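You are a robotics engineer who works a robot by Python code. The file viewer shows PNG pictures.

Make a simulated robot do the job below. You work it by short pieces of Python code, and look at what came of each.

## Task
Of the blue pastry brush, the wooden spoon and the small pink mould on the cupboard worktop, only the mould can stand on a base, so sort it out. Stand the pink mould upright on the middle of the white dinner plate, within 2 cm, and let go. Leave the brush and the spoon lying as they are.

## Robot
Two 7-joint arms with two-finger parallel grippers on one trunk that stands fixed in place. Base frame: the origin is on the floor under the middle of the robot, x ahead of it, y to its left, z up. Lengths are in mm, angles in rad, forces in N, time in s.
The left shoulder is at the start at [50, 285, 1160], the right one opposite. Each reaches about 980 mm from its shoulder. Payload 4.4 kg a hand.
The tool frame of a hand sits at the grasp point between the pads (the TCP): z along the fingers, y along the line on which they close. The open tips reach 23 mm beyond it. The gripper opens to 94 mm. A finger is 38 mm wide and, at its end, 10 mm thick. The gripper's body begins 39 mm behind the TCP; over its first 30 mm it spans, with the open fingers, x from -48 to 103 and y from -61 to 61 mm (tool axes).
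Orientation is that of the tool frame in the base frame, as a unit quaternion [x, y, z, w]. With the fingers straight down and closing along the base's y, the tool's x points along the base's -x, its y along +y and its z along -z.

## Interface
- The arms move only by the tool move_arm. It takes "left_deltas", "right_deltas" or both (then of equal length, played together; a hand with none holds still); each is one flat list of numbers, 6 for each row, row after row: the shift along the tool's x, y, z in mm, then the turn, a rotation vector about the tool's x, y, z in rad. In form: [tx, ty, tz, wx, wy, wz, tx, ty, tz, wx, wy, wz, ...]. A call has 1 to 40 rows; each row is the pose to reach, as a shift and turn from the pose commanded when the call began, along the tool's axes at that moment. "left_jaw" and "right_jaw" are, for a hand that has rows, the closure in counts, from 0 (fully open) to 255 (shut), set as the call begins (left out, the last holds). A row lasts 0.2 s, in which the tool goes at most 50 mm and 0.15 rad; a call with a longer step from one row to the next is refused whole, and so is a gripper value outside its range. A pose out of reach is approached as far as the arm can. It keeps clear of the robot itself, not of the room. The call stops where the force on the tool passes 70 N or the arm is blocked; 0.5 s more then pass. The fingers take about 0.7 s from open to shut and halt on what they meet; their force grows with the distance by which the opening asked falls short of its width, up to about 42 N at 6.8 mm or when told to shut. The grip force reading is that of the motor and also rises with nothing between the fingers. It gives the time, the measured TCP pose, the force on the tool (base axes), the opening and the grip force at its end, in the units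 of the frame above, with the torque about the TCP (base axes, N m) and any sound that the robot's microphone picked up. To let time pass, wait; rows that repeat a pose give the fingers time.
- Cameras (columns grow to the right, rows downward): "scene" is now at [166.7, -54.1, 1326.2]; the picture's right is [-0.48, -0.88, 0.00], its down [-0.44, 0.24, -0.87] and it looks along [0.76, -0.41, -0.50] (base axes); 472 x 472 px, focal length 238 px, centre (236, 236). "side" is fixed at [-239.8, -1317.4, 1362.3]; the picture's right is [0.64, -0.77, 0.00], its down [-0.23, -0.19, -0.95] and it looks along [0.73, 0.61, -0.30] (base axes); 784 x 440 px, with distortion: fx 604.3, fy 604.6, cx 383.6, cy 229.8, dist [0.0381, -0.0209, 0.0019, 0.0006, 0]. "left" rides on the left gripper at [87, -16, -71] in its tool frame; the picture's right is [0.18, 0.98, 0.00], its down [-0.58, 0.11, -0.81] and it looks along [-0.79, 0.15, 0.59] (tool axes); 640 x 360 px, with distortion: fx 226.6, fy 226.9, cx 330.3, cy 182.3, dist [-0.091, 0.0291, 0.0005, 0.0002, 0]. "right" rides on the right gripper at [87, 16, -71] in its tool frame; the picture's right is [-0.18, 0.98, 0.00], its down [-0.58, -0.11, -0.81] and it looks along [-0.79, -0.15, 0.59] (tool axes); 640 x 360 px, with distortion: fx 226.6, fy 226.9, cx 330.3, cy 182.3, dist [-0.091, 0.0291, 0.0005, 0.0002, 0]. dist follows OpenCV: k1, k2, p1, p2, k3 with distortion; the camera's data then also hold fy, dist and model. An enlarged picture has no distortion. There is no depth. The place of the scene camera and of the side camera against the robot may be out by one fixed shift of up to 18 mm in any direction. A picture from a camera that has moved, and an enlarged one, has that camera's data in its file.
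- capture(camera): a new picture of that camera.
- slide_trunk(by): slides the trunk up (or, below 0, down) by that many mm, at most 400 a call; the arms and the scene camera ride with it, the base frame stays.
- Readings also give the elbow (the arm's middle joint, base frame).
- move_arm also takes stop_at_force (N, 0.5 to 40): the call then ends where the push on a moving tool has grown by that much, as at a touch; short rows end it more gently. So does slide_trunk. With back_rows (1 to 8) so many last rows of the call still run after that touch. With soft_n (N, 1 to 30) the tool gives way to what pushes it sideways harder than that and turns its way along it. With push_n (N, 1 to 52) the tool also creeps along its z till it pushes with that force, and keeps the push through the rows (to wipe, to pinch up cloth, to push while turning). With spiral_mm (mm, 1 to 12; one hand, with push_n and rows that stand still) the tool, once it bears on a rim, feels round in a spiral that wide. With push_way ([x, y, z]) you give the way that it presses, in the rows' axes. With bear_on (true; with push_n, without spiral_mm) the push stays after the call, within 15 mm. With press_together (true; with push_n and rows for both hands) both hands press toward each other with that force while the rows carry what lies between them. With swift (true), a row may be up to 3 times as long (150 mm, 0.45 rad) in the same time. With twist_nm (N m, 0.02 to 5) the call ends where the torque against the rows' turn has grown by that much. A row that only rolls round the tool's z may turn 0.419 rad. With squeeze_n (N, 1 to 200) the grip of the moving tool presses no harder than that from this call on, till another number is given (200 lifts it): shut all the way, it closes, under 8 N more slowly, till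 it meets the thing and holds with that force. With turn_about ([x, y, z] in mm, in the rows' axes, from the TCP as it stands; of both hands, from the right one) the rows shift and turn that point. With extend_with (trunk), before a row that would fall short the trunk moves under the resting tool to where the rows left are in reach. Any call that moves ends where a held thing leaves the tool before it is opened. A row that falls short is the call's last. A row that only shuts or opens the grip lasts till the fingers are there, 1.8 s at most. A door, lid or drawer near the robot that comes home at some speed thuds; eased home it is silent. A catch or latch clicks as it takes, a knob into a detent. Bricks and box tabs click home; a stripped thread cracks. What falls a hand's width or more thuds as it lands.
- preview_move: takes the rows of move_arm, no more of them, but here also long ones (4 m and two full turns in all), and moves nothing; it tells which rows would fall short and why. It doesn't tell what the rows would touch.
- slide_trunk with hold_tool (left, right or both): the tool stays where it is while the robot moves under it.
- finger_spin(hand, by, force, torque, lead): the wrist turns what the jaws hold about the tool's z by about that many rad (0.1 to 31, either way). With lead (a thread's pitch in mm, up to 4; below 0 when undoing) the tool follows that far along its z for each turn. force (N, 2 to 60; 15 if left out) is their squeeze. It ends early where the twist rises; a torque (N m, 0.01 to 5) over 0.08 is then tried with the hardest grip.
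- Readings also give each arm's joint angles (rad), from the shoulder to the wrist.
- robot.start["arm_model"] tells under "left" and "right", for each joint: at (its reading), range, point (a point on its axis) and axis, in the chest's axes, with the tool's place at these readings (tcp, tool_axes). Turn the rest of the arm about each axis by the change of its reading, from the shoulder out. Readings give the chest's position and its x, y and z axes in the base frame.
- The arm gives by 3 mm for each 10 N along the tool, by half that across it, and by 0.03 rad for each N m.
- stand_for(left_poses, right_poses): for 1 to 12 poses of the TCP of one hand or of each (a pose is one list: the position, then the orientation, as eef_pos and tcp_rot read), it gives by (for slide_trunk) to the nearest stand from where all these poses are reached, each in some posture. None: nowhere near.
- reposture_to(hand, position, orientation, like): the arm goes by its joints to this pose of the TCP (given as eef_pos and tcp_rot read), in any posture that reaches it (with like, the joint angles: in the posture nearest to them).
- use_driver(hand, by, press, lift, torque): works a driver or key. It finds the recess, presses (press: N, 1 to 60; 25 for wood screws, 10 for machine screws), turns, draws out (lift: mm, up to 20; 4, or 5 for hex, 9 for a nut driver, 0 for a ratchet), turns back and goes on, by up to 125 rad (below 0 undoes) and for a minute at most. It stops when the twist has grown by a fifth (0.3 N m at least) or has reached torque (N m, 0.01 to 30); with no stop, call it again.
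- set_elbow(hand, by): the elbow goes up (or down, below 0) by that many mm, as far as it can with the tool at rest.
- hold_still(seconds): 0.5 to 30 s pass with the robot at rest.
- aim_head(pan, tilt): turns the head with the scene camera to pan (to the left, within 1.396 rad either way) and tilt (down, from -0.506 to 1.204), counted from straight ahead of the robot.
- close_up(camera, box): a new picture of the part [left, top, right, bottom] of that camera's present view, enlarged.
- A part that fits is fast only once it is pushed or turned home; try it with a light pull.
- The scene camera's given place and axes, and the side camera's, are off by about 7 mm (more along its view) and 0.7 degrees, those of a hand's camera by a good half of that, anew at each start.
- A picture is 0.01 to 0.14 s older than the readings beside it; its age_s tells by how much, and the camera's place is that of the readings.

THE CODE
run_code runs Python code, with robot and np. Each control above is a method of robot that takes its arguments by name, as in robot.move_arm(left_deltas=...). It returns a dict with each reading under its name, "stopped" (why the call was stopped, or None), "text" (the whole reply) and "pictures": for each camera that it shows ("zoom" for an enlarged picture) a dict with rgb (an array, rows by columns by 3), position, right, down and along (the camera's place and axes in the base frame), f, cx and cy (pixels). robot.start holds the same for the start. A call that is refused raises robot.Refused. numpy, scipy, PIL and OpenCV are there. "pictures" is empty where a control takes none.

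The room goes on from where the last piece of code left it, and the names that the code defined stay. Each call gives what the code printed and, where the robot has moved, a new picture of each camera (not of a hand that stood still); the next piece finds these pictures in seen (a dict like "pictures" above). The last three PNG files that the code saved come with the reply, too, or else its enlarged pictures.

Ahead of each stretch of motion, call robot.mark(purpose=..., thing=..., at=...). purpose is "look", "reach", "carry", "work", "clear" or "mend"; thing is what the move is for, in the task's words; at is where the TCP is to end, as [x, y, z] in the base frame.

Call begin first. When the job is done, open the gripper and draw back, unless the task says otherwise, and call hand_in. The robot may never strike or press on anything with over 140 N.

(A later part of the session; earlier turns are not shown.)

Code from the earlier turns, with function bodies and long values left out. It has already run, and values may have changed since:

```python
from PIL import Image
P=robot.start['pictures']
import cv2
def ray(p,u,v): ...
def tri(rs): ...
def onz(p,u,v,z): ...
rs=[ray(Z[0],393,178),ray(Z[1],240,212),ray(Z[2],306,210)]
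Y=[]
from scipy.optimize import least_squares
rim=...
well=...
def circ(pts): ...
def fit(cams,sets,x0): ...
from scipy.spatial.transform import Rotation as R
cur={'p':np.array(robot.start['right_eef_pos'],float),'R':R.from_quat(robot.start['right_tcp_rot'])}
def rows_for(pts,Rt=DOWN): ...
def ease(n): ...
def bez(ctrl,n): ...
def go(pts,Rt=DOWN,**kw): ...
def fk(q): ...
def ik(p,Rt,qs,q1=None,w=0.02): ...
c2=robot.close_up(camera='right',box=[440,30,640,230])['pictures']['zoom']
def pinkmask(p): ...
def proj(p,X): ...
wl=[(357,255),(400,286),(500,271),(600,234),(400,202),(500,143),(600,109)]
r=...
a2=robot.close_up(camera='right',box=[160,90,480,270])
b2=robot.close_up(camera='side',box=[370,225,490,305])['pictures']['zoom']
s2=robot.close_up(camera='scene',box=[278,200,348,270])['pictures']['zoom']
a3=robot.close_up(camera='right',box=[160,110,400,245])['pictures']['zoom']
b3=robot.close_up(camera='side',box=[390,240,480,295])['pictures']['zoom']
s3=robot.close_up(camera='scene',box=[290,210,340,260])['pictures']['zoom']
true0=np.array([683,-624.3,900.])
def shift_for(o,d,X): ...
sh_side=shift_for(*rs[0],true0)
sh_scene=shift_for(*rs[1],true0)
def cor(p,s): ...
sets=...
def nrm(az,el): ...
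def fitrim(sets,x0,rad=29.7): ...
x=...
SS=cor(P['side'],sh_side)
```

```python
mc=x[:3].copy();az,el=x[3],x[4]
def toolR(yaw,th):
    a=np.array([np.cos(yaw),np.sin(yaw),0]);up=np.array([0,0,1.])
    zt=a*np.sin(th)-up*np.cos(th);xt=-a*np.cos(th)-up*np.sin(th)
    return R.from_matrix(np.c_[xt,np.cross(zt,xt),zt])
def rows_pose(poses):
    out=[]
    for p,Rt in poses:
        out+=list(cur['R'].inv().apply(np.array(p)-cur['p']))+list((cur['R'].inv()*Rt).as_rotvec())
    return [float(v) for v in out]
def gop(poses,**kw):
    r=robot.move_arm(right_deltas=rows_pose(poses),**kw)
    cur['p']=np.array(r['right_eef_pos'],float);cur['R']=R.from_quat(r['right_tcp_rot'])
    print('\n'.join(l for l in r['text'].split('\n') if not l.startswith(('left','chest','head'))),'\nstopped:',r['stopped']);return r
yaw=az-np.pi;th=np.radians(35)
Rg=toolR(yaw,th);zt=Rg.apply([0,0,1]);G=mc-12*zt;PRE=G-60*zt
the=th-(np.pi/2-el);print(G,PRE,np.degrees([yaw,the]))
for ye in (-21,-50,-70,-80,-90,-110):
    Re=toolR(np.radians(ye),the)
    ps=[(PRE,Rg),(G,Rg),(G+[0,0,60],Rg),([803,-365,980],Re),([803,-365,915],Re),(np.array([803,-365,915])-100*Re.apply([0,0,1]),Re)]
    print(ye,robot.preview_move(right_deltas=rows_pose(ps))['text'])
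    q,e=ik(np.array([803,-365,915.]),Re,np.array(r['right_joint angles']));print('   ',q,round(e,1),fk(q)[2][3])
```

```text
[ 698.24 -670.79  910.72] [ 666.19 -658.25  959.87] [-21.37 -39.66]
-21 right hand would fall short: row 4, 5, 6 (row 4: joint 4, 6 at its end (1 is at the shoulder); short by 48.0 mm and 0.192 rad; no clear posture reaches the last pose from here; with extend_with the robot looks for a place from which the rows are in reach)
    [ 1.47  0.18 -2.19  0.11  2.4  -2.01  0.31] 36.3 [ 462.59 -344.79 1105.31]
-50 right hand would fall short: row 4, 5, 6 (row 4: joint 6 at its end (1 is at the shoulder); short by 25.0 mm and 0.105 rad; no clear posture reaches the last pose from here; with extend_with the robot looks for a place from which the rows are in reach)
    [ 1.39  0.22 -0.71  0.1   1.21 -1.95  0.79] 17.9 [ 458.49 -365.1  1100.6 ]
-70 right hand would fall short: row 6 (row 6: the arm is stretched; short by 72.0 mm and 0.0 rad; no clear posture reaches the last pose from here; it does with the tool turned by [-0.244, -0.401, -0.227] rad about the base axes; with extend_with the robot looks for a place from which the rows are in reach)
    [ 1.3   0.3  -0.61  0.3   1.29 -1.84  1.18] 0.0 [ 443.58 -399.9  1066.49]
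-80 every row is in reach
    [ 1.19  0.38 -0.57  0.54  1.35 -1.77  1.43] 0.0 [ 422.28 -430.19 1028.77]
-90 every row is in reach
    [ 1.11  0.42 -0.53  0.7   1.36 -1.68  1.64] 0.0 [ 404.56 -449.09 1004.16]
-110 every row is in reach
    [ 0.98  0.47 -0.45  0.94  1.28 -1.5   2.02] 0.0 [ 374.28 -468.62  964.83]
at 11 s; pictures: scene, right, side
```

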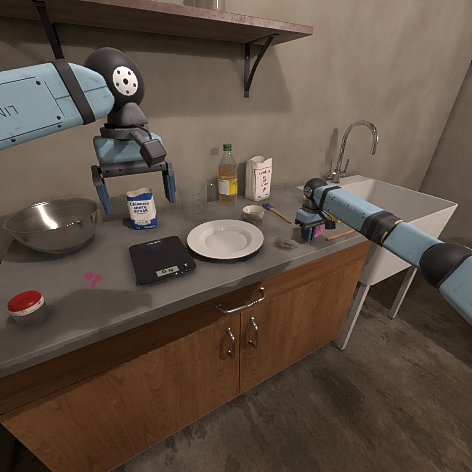

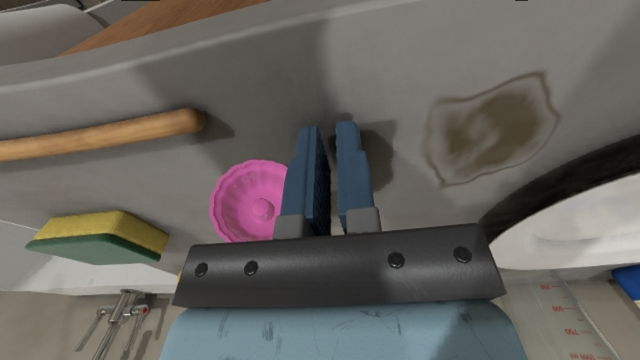

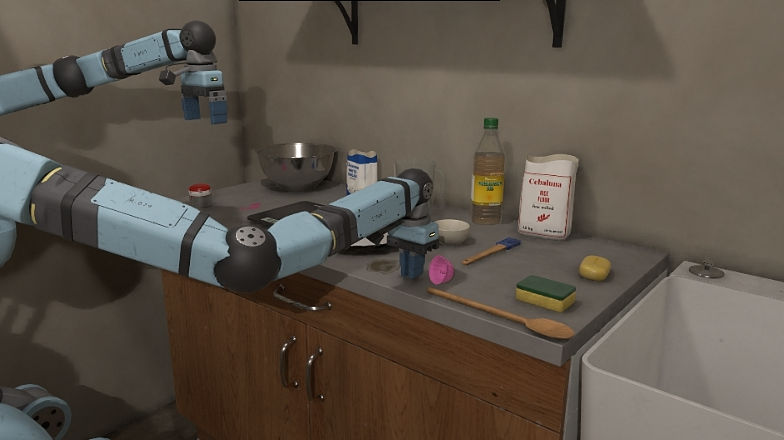

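```python
n=8
pts=bez([cur['p'],[665,-622,955],PRE],n);es=ease(n)
poses=[(p,toolR(yaw*e,th*e)) for p,e in zip(pts,es)]
robot.mark(purpose='mend',thing='small pink mould',at=G.tolist())
r=gop(poses,right_jaw=90,squeeze_n=200)
a4=robot.close_up(camera='right',box=[210,40,450,175])['pictures']['zoom']
b4=robot.close_up(camera='side',box=[330,205,490,305])['pictures']['zoom']
def drawrim(p,c,n,name,rad=29.7):
    im=np.ascontiguousarray(p['rgb']).copy();u=np.cross(n,[0.01,0.3,1]);u/=np.linalg.norm(u);v=np.cross(n,u)
    for t in np.linspace(0,2*np.pi,40):
        cv2.circle(im,tuple(int(round(k)) for k in proj(p,c+rad*(np.cos(t)*u+np.sin(t)*v))),1,(0,255,0),-1)
    Image.fromarray(im).save(name)
drawrim(a4,mc,nrm(az,el),'a4.png');drawrim(cor(b4,sh_side),mc,nrm(az,el),'b4.png')
```

```text
clock: 13.1
right_eef_pos: [665.4, -657.3, 960.3]
right_tcp_rot: [0.175, 0.938, -0.057, 0.294]
right_ft_force: [-0.5, -0.6, 0.3]
right_ft_torque: [0.0, 0.0, 0.02]
right_gripper_width: 61.1
right_finger_force: 0.1
right_joint angles: [0.752, 1.159, -0.614, 1.484, 0.939, -1.194, 0.559]
right_elbow: [183.5, -663.0, 1041.9]
right joints allow a turn about the tool's z of: [4.189, -3.665]
trunk travel left (down, up): [-239.0, 324.0] 
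stopped: None
at 13 s; pictures: scene, right, side, a4.png, b4.png
```

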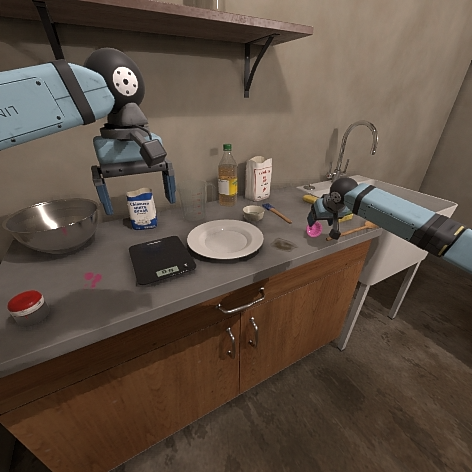

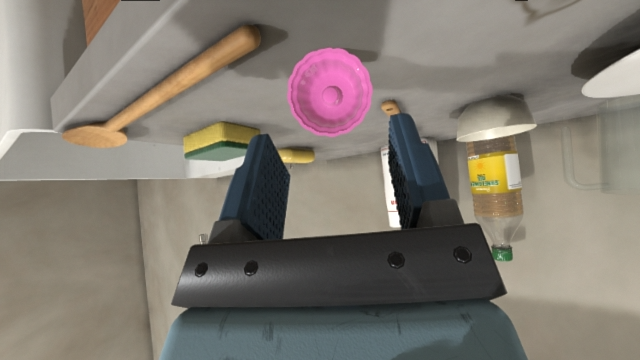

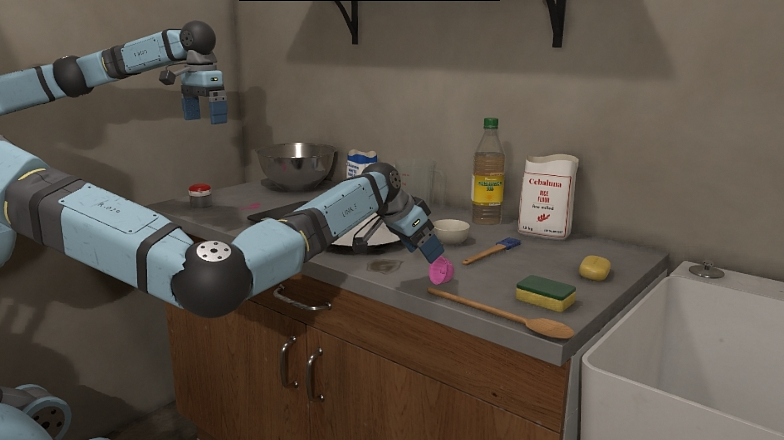

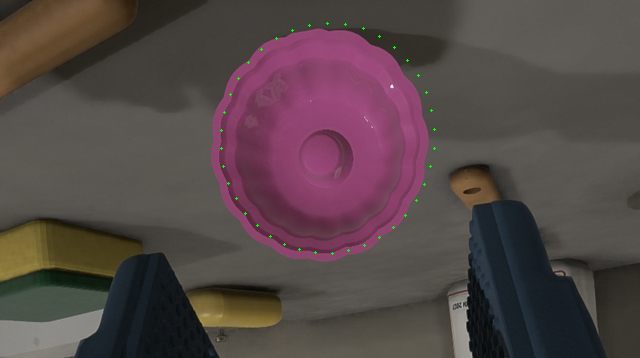

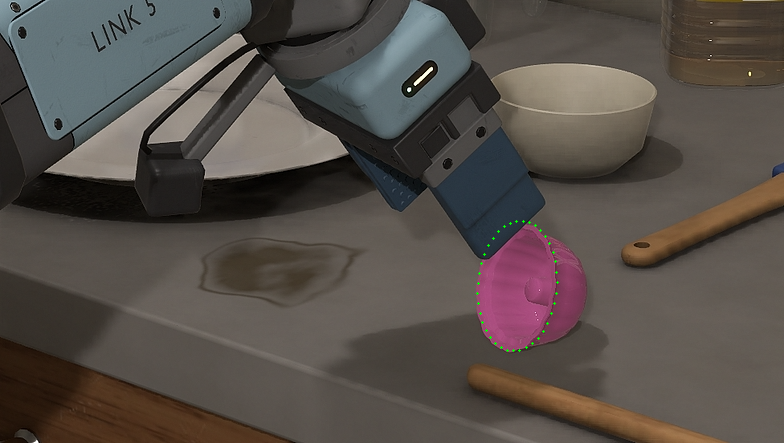

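```python
h=Rg.apply([0,1,0]);G2=G-1.0*h+np.array([0,0,0.7])
robot.mark(purpose='mend',thing='small pink mould',at=G2.tolist())
r=gop([(p,Rg) for p in bez([cur['p'],G2],7)],right_jaw=33)
Image.fromarray(robot.close_up(camera='side',box=[330,205,490,305])['pictures']['zoom']['rgb']).save('b5.png')
```

```text
clock: 15.5
right_eef_pos: [697.6, -673.2, 911.2]
right_tcp_rot: [0.176, 0.938, -0.054, 0.295]
right_ft_force: [-0.2, 0.4, 0.4]
right_ft_torque: [0.0, 0.03, -0.01]
right_gripper_width: 82.1
right_finger_force: 0.0
right_joint angles: [0.766, 1.059, -0.635, 1.314, 0.902, -1.108, 0.483]
right_elbow: [209.4, -645.4, 1014.1]
right joints allow a turn about the tool's z of: [4.189, -3.665]
trunk travel left (down, up): [-239.0, 324.0] 
stopped: None
at 16 s; pictures: scene, right, side, b5.png
```

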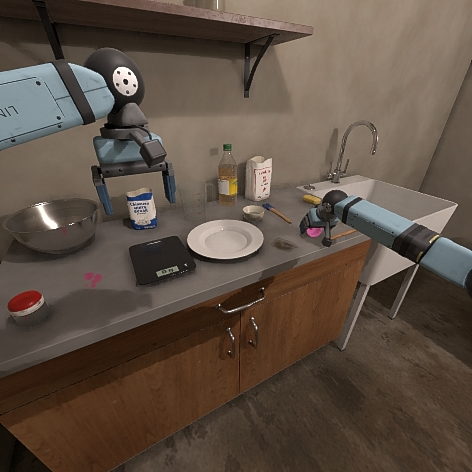

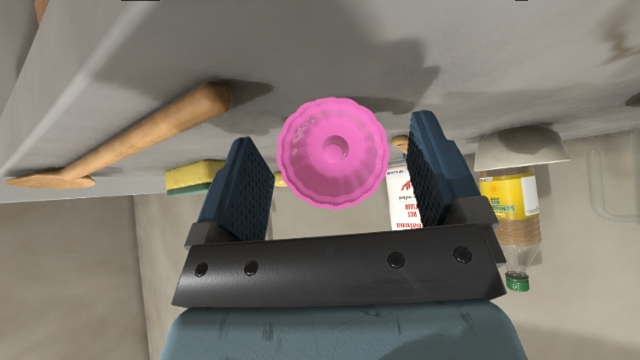

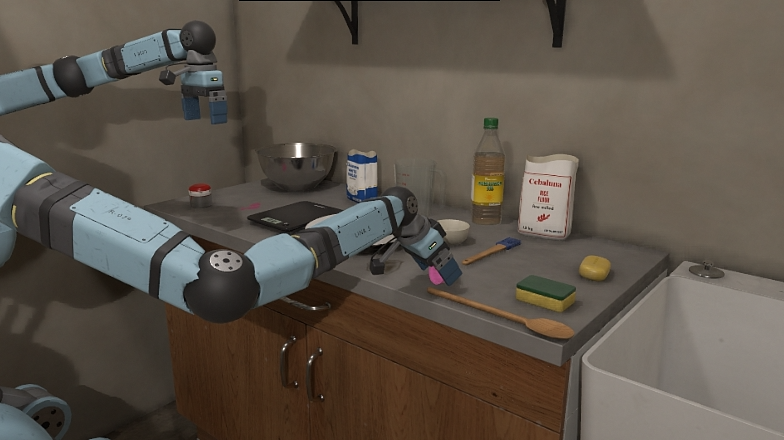

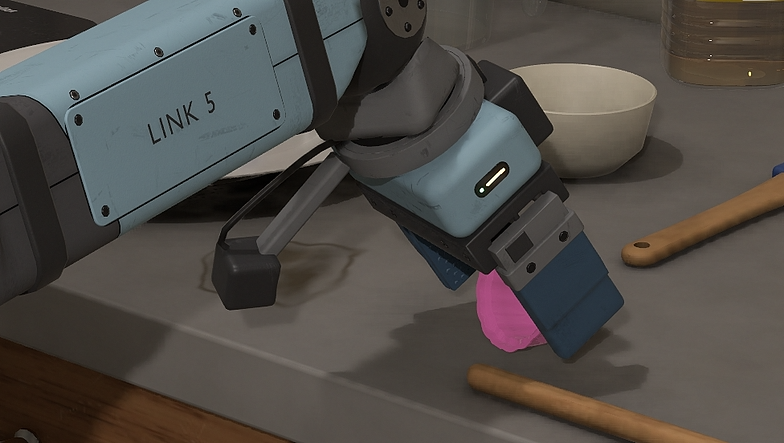

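```python
r=gop([(cur['p'],cur['R'])],right_jaw=255,squeeze_n=15)
a6=robot.close_up(camera='right',box=[210,80,460,225])['pictures']['zoom']
b6=robot.close_up(camera='side',box=[390,240,480,295])['pictures']['zoom']
drawrim(a6,mc,nrm(az,el),'a6.png');drawrim(cor(b6,sh_side),mc,nrm(az,el),'b6.png')
```

```text
clock: 17.9
right_eef_pos: [697.6, -673.2, 911.3]
right_tcp_rot: [0.176, 0.938, -0.054, 0.295]
right_ft_force: [-0.2, -0.4, 0.5]
right_mean force: [-0.09, 0.02, -0.06]
right_ft_torque: [0.01, 0.03, 0.03]
right_gripper_width: 57.3
right_finger_force: 12.4
right_joint angles: [0.766, 1.059, -0.635, 1.314, 0.902, -1.108, 0.483]
right_elbow: [209.4, -645.4, 1014.1]
right joints allow a turn about the tool's z of: [4.189, -3.665]
trunk travel left (down, up): [-239.0, 324.0] 
stopped: None
at 18 s; pictures: scene, right, side, a6.png, b6.png
```

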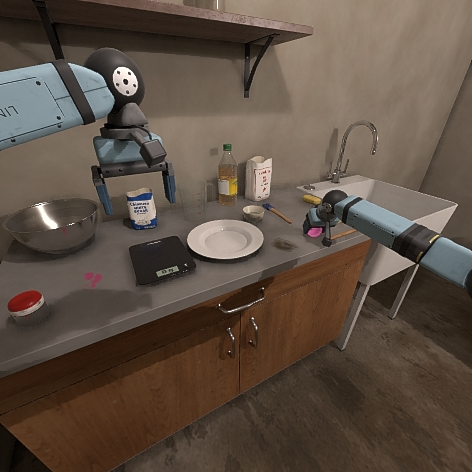

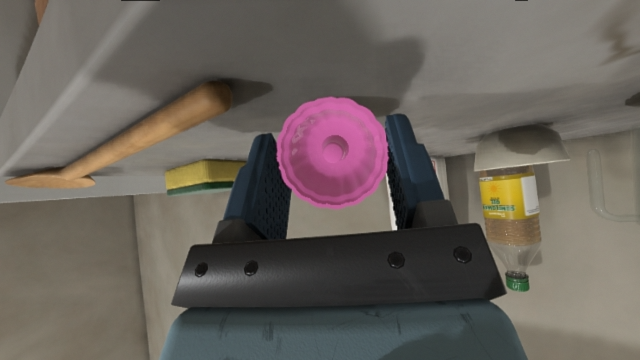

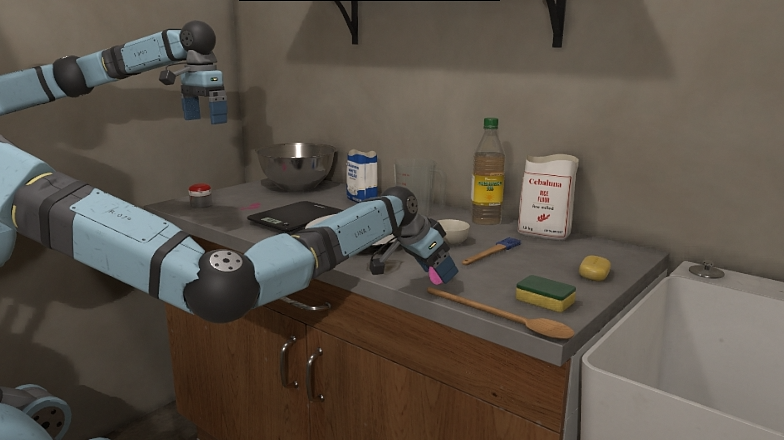

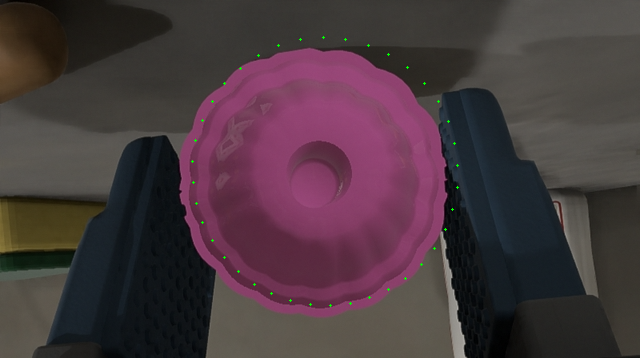

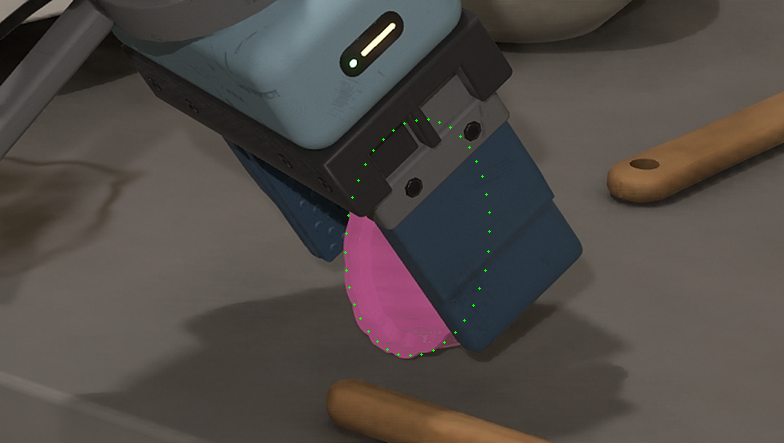

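```python
Yc=[cor(Y[0],sh_side),cor(Y[1],sh_scene),Y[2]]
print(fit(Yc,rim,[800,-360,900,130]),fit(Yc+[c2],well+[wl],[800,-360,885,75]))
for z in (878,882,886):print(z,[circ([onz(p,u,v,z) for u,v in s])[:2] for p,s in zip(Yc+[c2],well+[wl])])
c_t=cur['R'].inv().apply(mc-cur['p']);c_t[1]=0;n_t=cur['R'].inv().apply(nrm(az,el));print(c_t,n_t)
ye=np.radians(-86);Re=toolR(ye,the);print(Re.apply(n_t))
PC=np.array([808,-360,884.])
HOV=PC+[0,0,29+40]-Re.apply(c_t);print(HOV)
n=22
pts=bez([cur['p'],cur['p']+[-5,0,110],HOV+[-15,-110,55],HOV],n);es=ease(n)
er=np.clip((np.arange(1,n+1)-1.5)/(n-2.5),0,1);er=er*er*(3-2*er)
carry=[(p,toolR(yaw+(ye-yaw)*e,th+(the-th)*e)) for p,e in zip(pts,er)]
print(max((carry[i][1].inv()*carry[i+1][1]).magnitude() for i in range(n-1)),np.linalg.norm(np.diff(pts,axis=0),axis=1).max())
print(np.c_[pts,er])
print(robot.preview_move(right_deltas=rows_pose(carry+[(HOV-[0,0,50],Re),(HOV-[0,0,40]-110*Re.apply([0,0,1]),Re)]))['text'])
```

```text
(array([ 811.5, -360.3,  900.6,  133.2]), np.float64(3.49)) (array([ 811.4, -361.3,  882.9,   76.2]), np.float64(2.5))
878 [(array([ 821.9, -354.9]), np.float64(78.7)), (array([ 819.4, -366.9]), np.float64(76.9)), (array([ 811.6, -364. ]), np.float64(75.4)), (array([ 820. , -353.3]), np.float64(79.5))]
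882 [(array([ 812.8, -363.1]), np.float64(78.0)), (array([ 813.4, -364. ]), np.float64(76.2)), (array([ 808.2, -361.1]), np.float64(74.6)), (array([ 814.7, -359.2]), np.float64(77.7))]
886 [(array([ 803.8, -371.3]), np.float64(77.3)), (array([ 807.5, -361.2]), np.float64(75.5)), (array([ 804.8, -358.3]), np.float64(73.8)), (array([ 809.5, -365. ]), np.float64(75.9))]
[ 0.54  0.   12.32] [ 0.64  0.   -0.77]
[0. 0. 1.]
[ 808.58 -368.26  962.14]
0.13235282338538693 25.50624753224848
[[ 697.51 -673.17  913.55    0.  ]
 [ 697.42 -672.77  920.02    0.  ]
 [ 697.82 -671.09  930.15    0.02]
 [ 699.44 -666.75  942.99    0.05]
 [ 702.98 -658.4   956.88    0.09]
 [ 708.66 -645.6   969.91    0.14]
 [ 716.16 -628.94  980.76    0.19]
 [ 724.92 -609.41  989.03    0.26]
 [ 734.43 -587.88  994.8     0.33]
 [ 744.27 -565.08  998.29    0.4 ]
 [ 754.11 -541.59  999.77    0.48]
 [ 763.65 -517.94  999.49    0.56]
 [ 772.64 -494.59  997.68    0.63]
 [ 780.85 -472.    994.59    0.71]
 [ 788.11 -450.6   990.47    0.77]
 [ 794.28 -430.82  985.6     0.84]
 [ 799.26 -413.09  980.31    0.89]
 [ 803.05 -397.8   974.96    0.94]
 [ 805.71 -385.35  970.      0.97]
 [ 807.39 -376.06  965.89    0.99]
 [ 808.3  -370.27  963.14    1.  ]
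 [ 808.58 -368.26  962.14    1.  ]]
every row is in reach
at 18 s; pictures: scene, side
```

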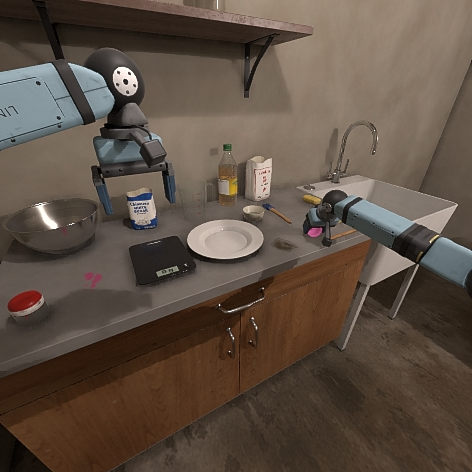

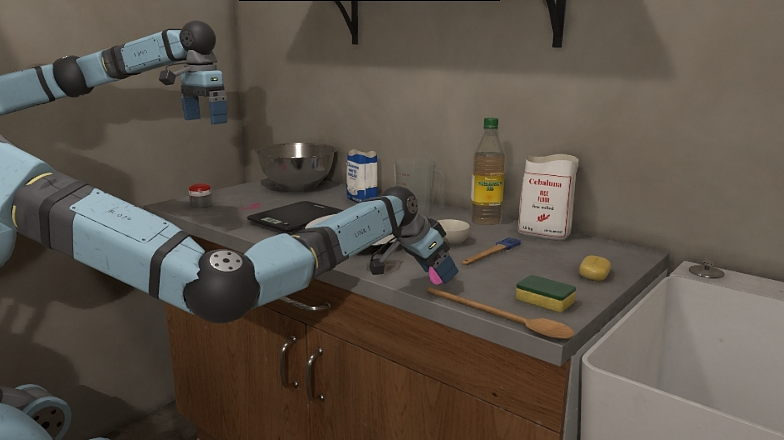

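```python
PC=np.array([811,-361,883.])
SET=PC+[0,0,29]-Re.apply(c_t);HOV=SET+[0,0,25]
pts=bez([cur['p'],cur['p']+[-5,0,110],HOV+[-10,-80,70],HOV],n)
carry=[(p,toolR(yaw+(ye-yaw)*e,th+(the-th)*e)) for p,e in zip(pts,er)]
robot.mark(purpose='carry',thing='small pink mould',at=SET.tolist())
r=gop(carry)
a7=robot.close_up(camera='right',box=[130,10,550,246])['pictures']['zoom']
b7=robot.close_up(camera='side',box=[295,185,425,258])['pictures']['zoom']
s7=robot.close_up(camera='scene',box=[180,185,275,280])['pictures']['zoom']
cm=cur['p']+cur['R'].apply(c_t);nm=cur['R'].apply(n_t);print(cm,nm)
drawrim(a7,cm,nm,'a7.png');drawrim(cor(b7,sh_side),cm,nm,'b7.png');drawrim(cor(s7,sh_scene),cm,nm,'s7.png')
```

```text
clock: 22.7
right_eef_pos: [812.2, -368.0, 946.1]
right_tcp_rot: [0.641, 0.69, 0.231, -0.245]
right_ft_force: [-1.1, 0.5, -1.1]
right_ft_torque: [-0.04, 0.02, -0.05]
right_gripper_width: 57.3
right_finger_force: 12.5
right_joint angles: [1.183, 0.356, -0.386, 0.588, 1.194, -1.792, 1.538]
right_elbow: [425.1, -425.6, 1027.5]
right joints allow a turn about the tool's z of: [1.396, -4.538]
trunk travel left (down, up): [-239.0, 324.0] 
stopped: None
[ 811.65 -359.79  936.91] [-0.    0.01  1.  ]
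at 23 s; pictures: scene, right, side, a7.png, b7.png, s7.png
```

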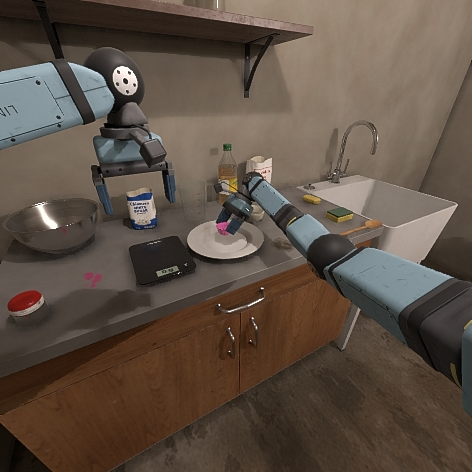

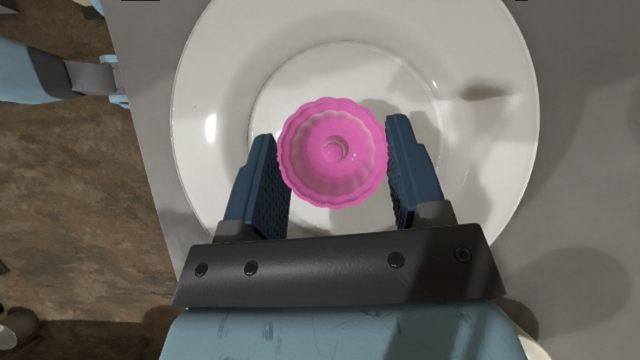

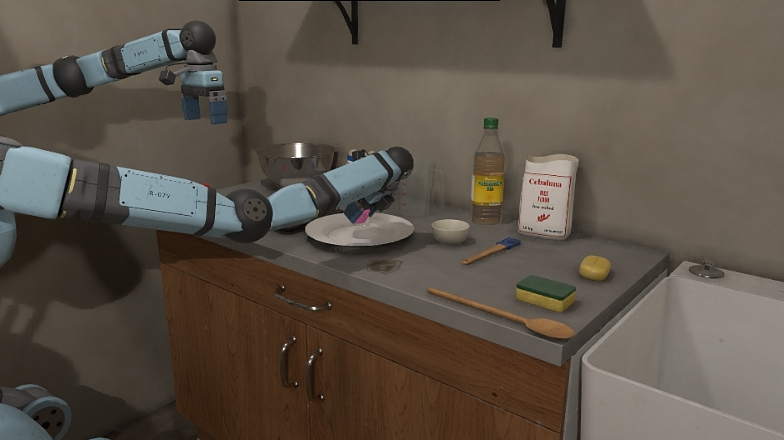

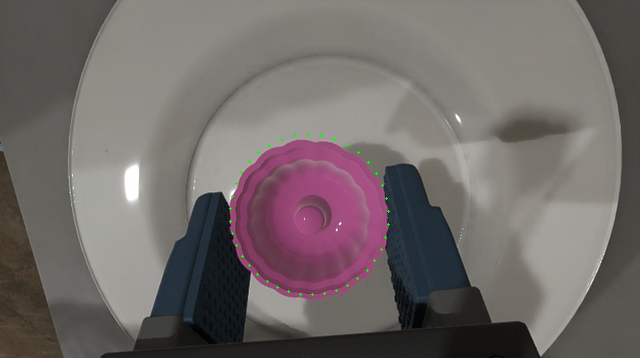

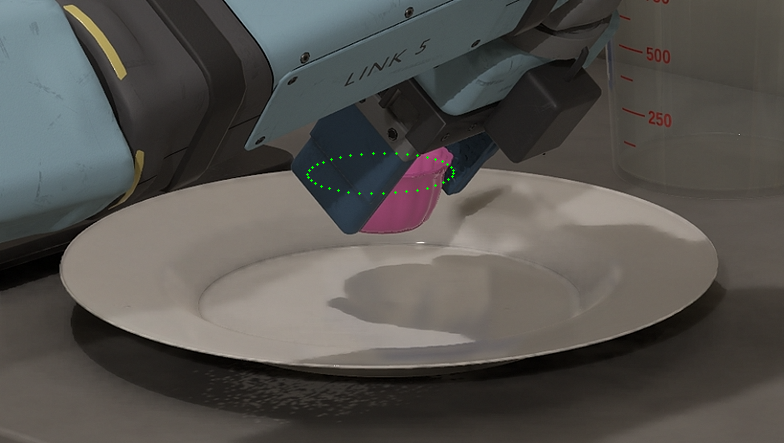

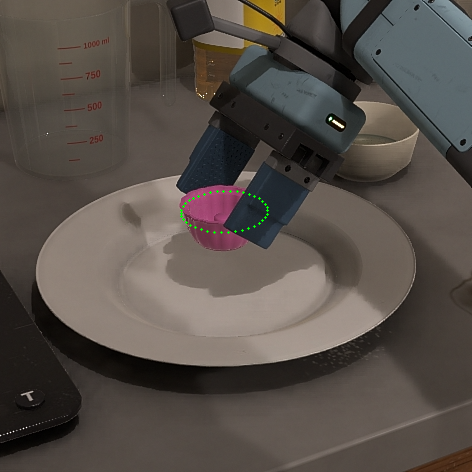

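```python
w7=[(186,200),(203,130),(250,77),(325,55),(400,75),(448,120),(470,190),(460,245)]
r7=[(68,160),(80,70),(110,0),(85,270),(122,338),(622,165),(610,80),(570,0),(600,275),(550,345)]
for z in (876,880,884):print(z,circ([onz(a7,u,v,z) for u,v in w7]),circ([onz(a7,u,v,z+18) for u,v in r7]))
ct=pinkmask(a7)
for z in (935,937,940):print(z,circ([onz(a7,u,v,z) for u,v in ct[::3]]))
```

```text
876 (array([ 812.3, -364.2]), np.float64(78.6), np.float64(0.35)) (array([ 811.2, -366.3]), np.float64(137.0), np.float64(1.15))
880 (array([ 812.6, -363.8]), np.float64(76.8), np.float64(0.35)) (array([ 811.6, -365.8]), np.float64(133.6), np.float64(1.13))
884 (array([ 812.9, -363.4]), np.float64(75.1), np.float64(0.34)) (array([ 811.9, -365.3]), np.float64(130.2), np.float64(1.1))
935 (array([ 811.1, -361.9]), np.float64(30.1), np.float64(0.32))
937 (array([ 811.4, -361.7]), np.float64(29.6), np.float64(0.31))
940 (array([ 811.8, -361.3]), np.float64(28.9), np.float64(0.3))
at 23 s; pictures: none, as the robot has not moved
```

```python
p0=cur['p'].copy();dz=[4,9,14,19,23,26,28,29.5,31,32.5,34,35.5,37]
poses=[(p0+np.array([0.9,-2.6,0])*min(1,d/19)-[0,0,d],Re) for d in dz]
robot.mark(purpose='carry',thing='small pink mould',at=(p0+[0.9,-2.6,-30]).tolist())
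r=gop(poses,stop_at_force=2.5)
a8=robot.close_up(camera='right',box=[130,10,550,246])['pictures']['zoom']
b8=robot.close_up(camera='side',box=[315,200,405,250])['pictures']['zoom']
s8=robot.close_up(camera='scene',box=[185,195,270,280])['pictures']['zoom']
for n_,p in (('a',a8),('b',b8),('c',s8)):Image.fromarray(p['rgb']).save(n_+'8.png')
```

```text
clock: 26.0
right_eef_pos: [812.6, -371.0, 912.0]
right_tcp_rot: [0.644, 0.686, 0.232, -0.249]
right_ft_force: [-0.6, -0.1, 1.0]
right_ft_torque: [-0.02, -0.02, 0.03]
right_gripper_width: 57.3
right_finger_force: 11.8
right_joint angles: [1.166, 0.344, -0.384, 0.527, 1.182, -1.751, 1.491]
right_elbow: [425.6, -419.6, 1021.8]
right joints allow a turn about the tool's z of: [1.571, -4.363]
trunk travel left (down, up): [-239.0, 324.0]
stopped in row 13 (right hand): the force on the tool changed by as much as was asked; the commanded pose now lies on the row's line, as far along as the tool got 
stopped: stopped in row 13 (right hand): the force on the tool changed by as much as was asked; the commanded pose now lies on the row's line, as far along as the tool got
at 26 s; pictures: scene, right, side, a8.png, b8.png, c8.png
```

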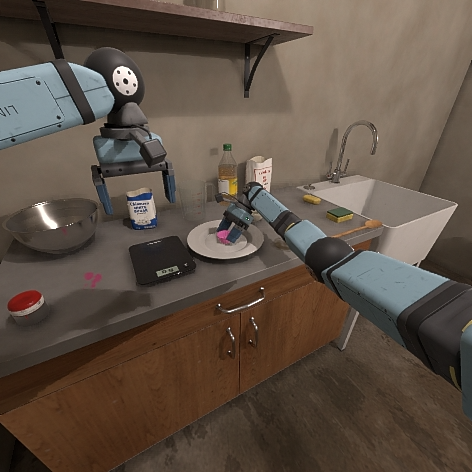

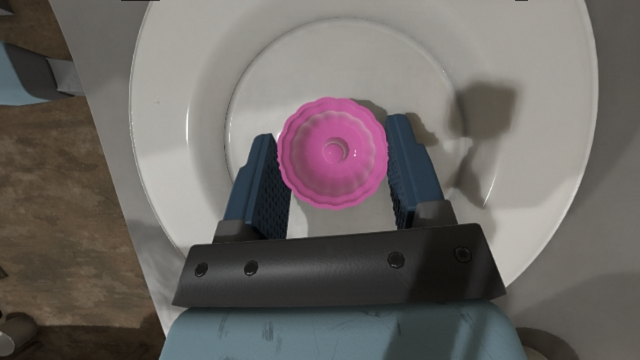

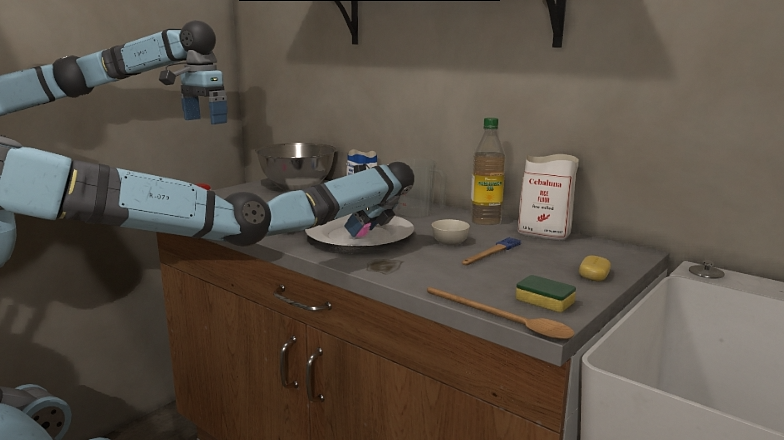

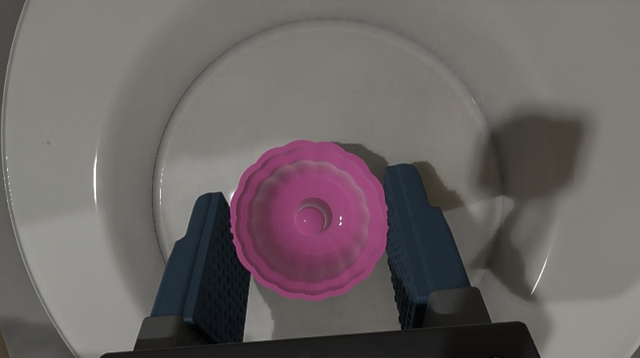

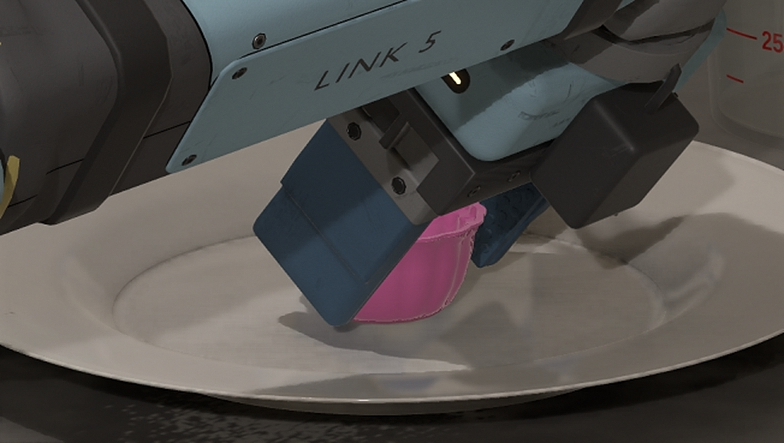

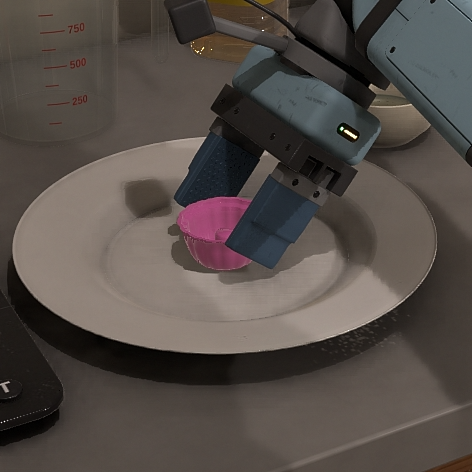

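```python
END=np.array([715,-480,1040.])
path=bez([cur['p'],cur['p']+[0,-50,85],END],10)
pv=robot.preview_move(right_deltas=rows_pose([(p,Re) for p in path]))['text'];print(pv)
if 'every row' in pv:
    robot.mark(purpose='clear',thing='small pink mould',at=END.tolist())
    r=gop([(cur['p'],cur['R'])],right_jaw=0)
    if r['right_gripper_width']>75:
        r=gop([(p,Re) for p in path])
    a9=robot.close_up(camera='left',box=[40,25,280,170])['pictures']['zoom']
    b9=robot.close_up(camera='side',box=[295,195,425,268])['pictures']['zoom']
    s9=robot.close_up(camera='scene',box=[180,195,270,285])['pictures']['zoom']
    for n_,p in (('a',a9),('b',b9),('c',s9)):Image.fromarray(p['rgb']).save(n_+'9.png')
```

```text
every row is in reach
clock: 26.8
right_eef_pos: [812.6, -371.0, 912.0]
right_tcp_rot: [0.644, 0.685, 0.232, -0.249]
right_ft_force: [-0.5, 1.2, -1.4]
right_mean force: [-0.21, -0.13, 0.09]
right_ft_torque: [0.02, 0.01, 0.01]
right_gripper_width: 93.9
right_finger_force: 0.1
right_joint angles: [1.166, 0.344, -0.384, 0.527, 1.182, -1.751, 1.491]
right_elbow: [425.6, -419.6, 1021.8]
right joints allow a turn about the tool's z of: [1.571, -4.363]
trunk travel left (down, up): [-239.0, 324.0] 
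stopped: None
clock: 29.2
right_eef_pos: [715.5, -479.7, 1039.8]
right_tcp_rot: [0.642, 0.687, 0.231, -0.25]
right_ft_force: [0.0, -0.6, -0.1]
right_ft_torque: [-0.03, -0.02, -0.04]
right_gripper_width: 93.9
right_finger_force: 0.0
right_joint angles: [1.115, 0.733, -0.546, 1.014, 1.613, -1.908, 1.735]
right_elbow: [343.2, -558.5, 1035.1]
right joints allow a turn about the tool's z of: [1.222, -4.712]
trunk travel left (down, up): [-239.0, 324.0] 
stopped: None
at 29 s; pictures: scene, right, side, a9.png, b9.png, c9.png
```

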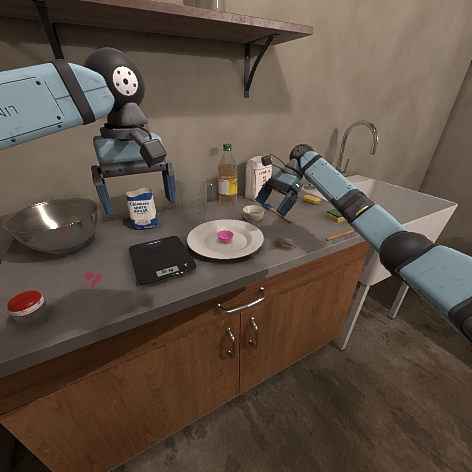

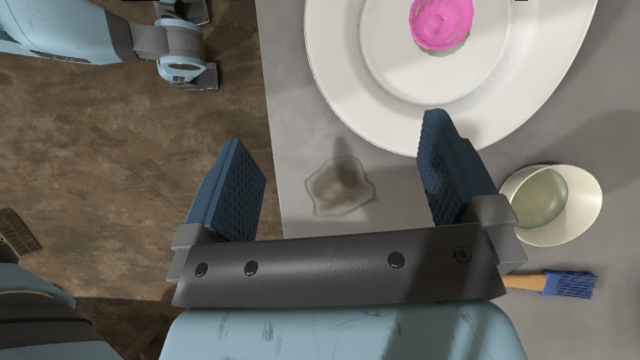

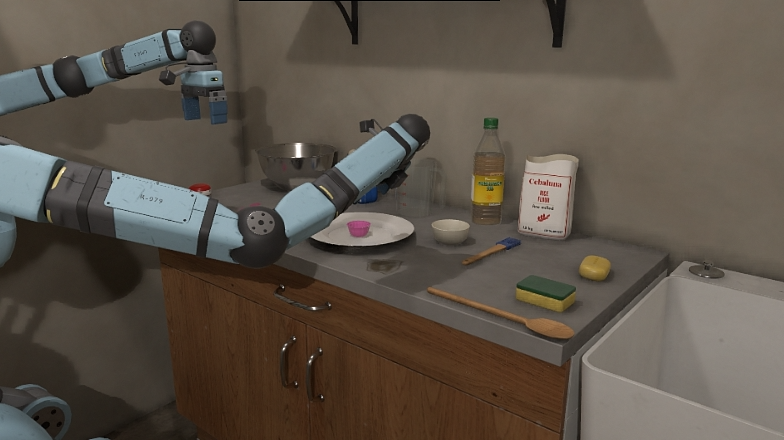

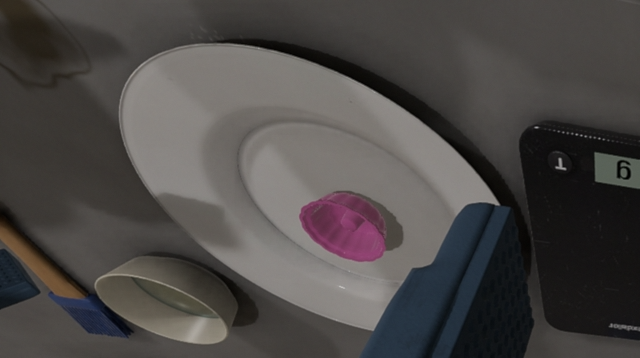

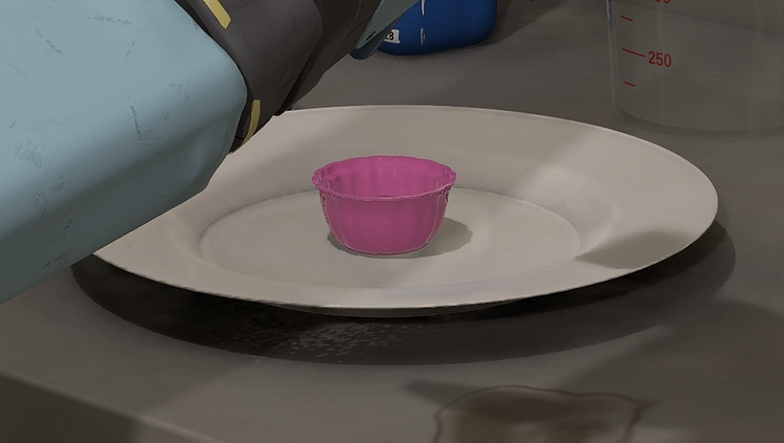

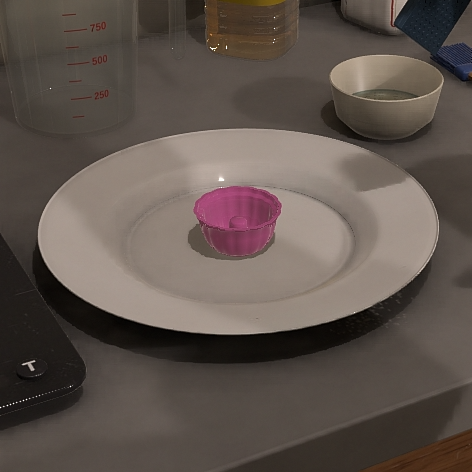

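```python
m,e=tri([ray(cor(b9,sh_side),384,178),ray(cor(s9,sh_scene),238,208),ray(a9,342,230)])
print(m,e,'offset',np.linalg.norm(m[:2]-[811.4,-361]))
now=robot.capture(camera='side')['pictures']['side']['rgb']
im=np.vstack([P['side']['rgb'][200:350,290:630],now[200:350,290:630]])
Image.fromarray(im).resize((850,750),Image.LANCZOS).save('cmp.png')
```

```text
[ 809.64 -360.54  907.84] [2.5, 1.8, 3.9] offset 1.8250830909655535
at 29 s; pictures: cmp.png
```

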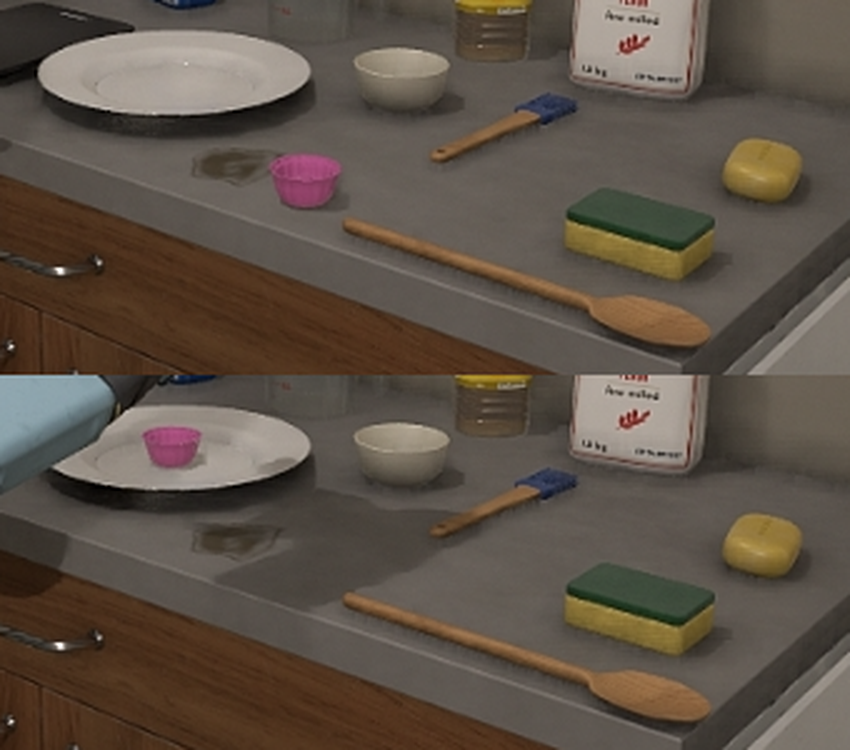

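Request:
hand_in()

```text
Handed in.
```

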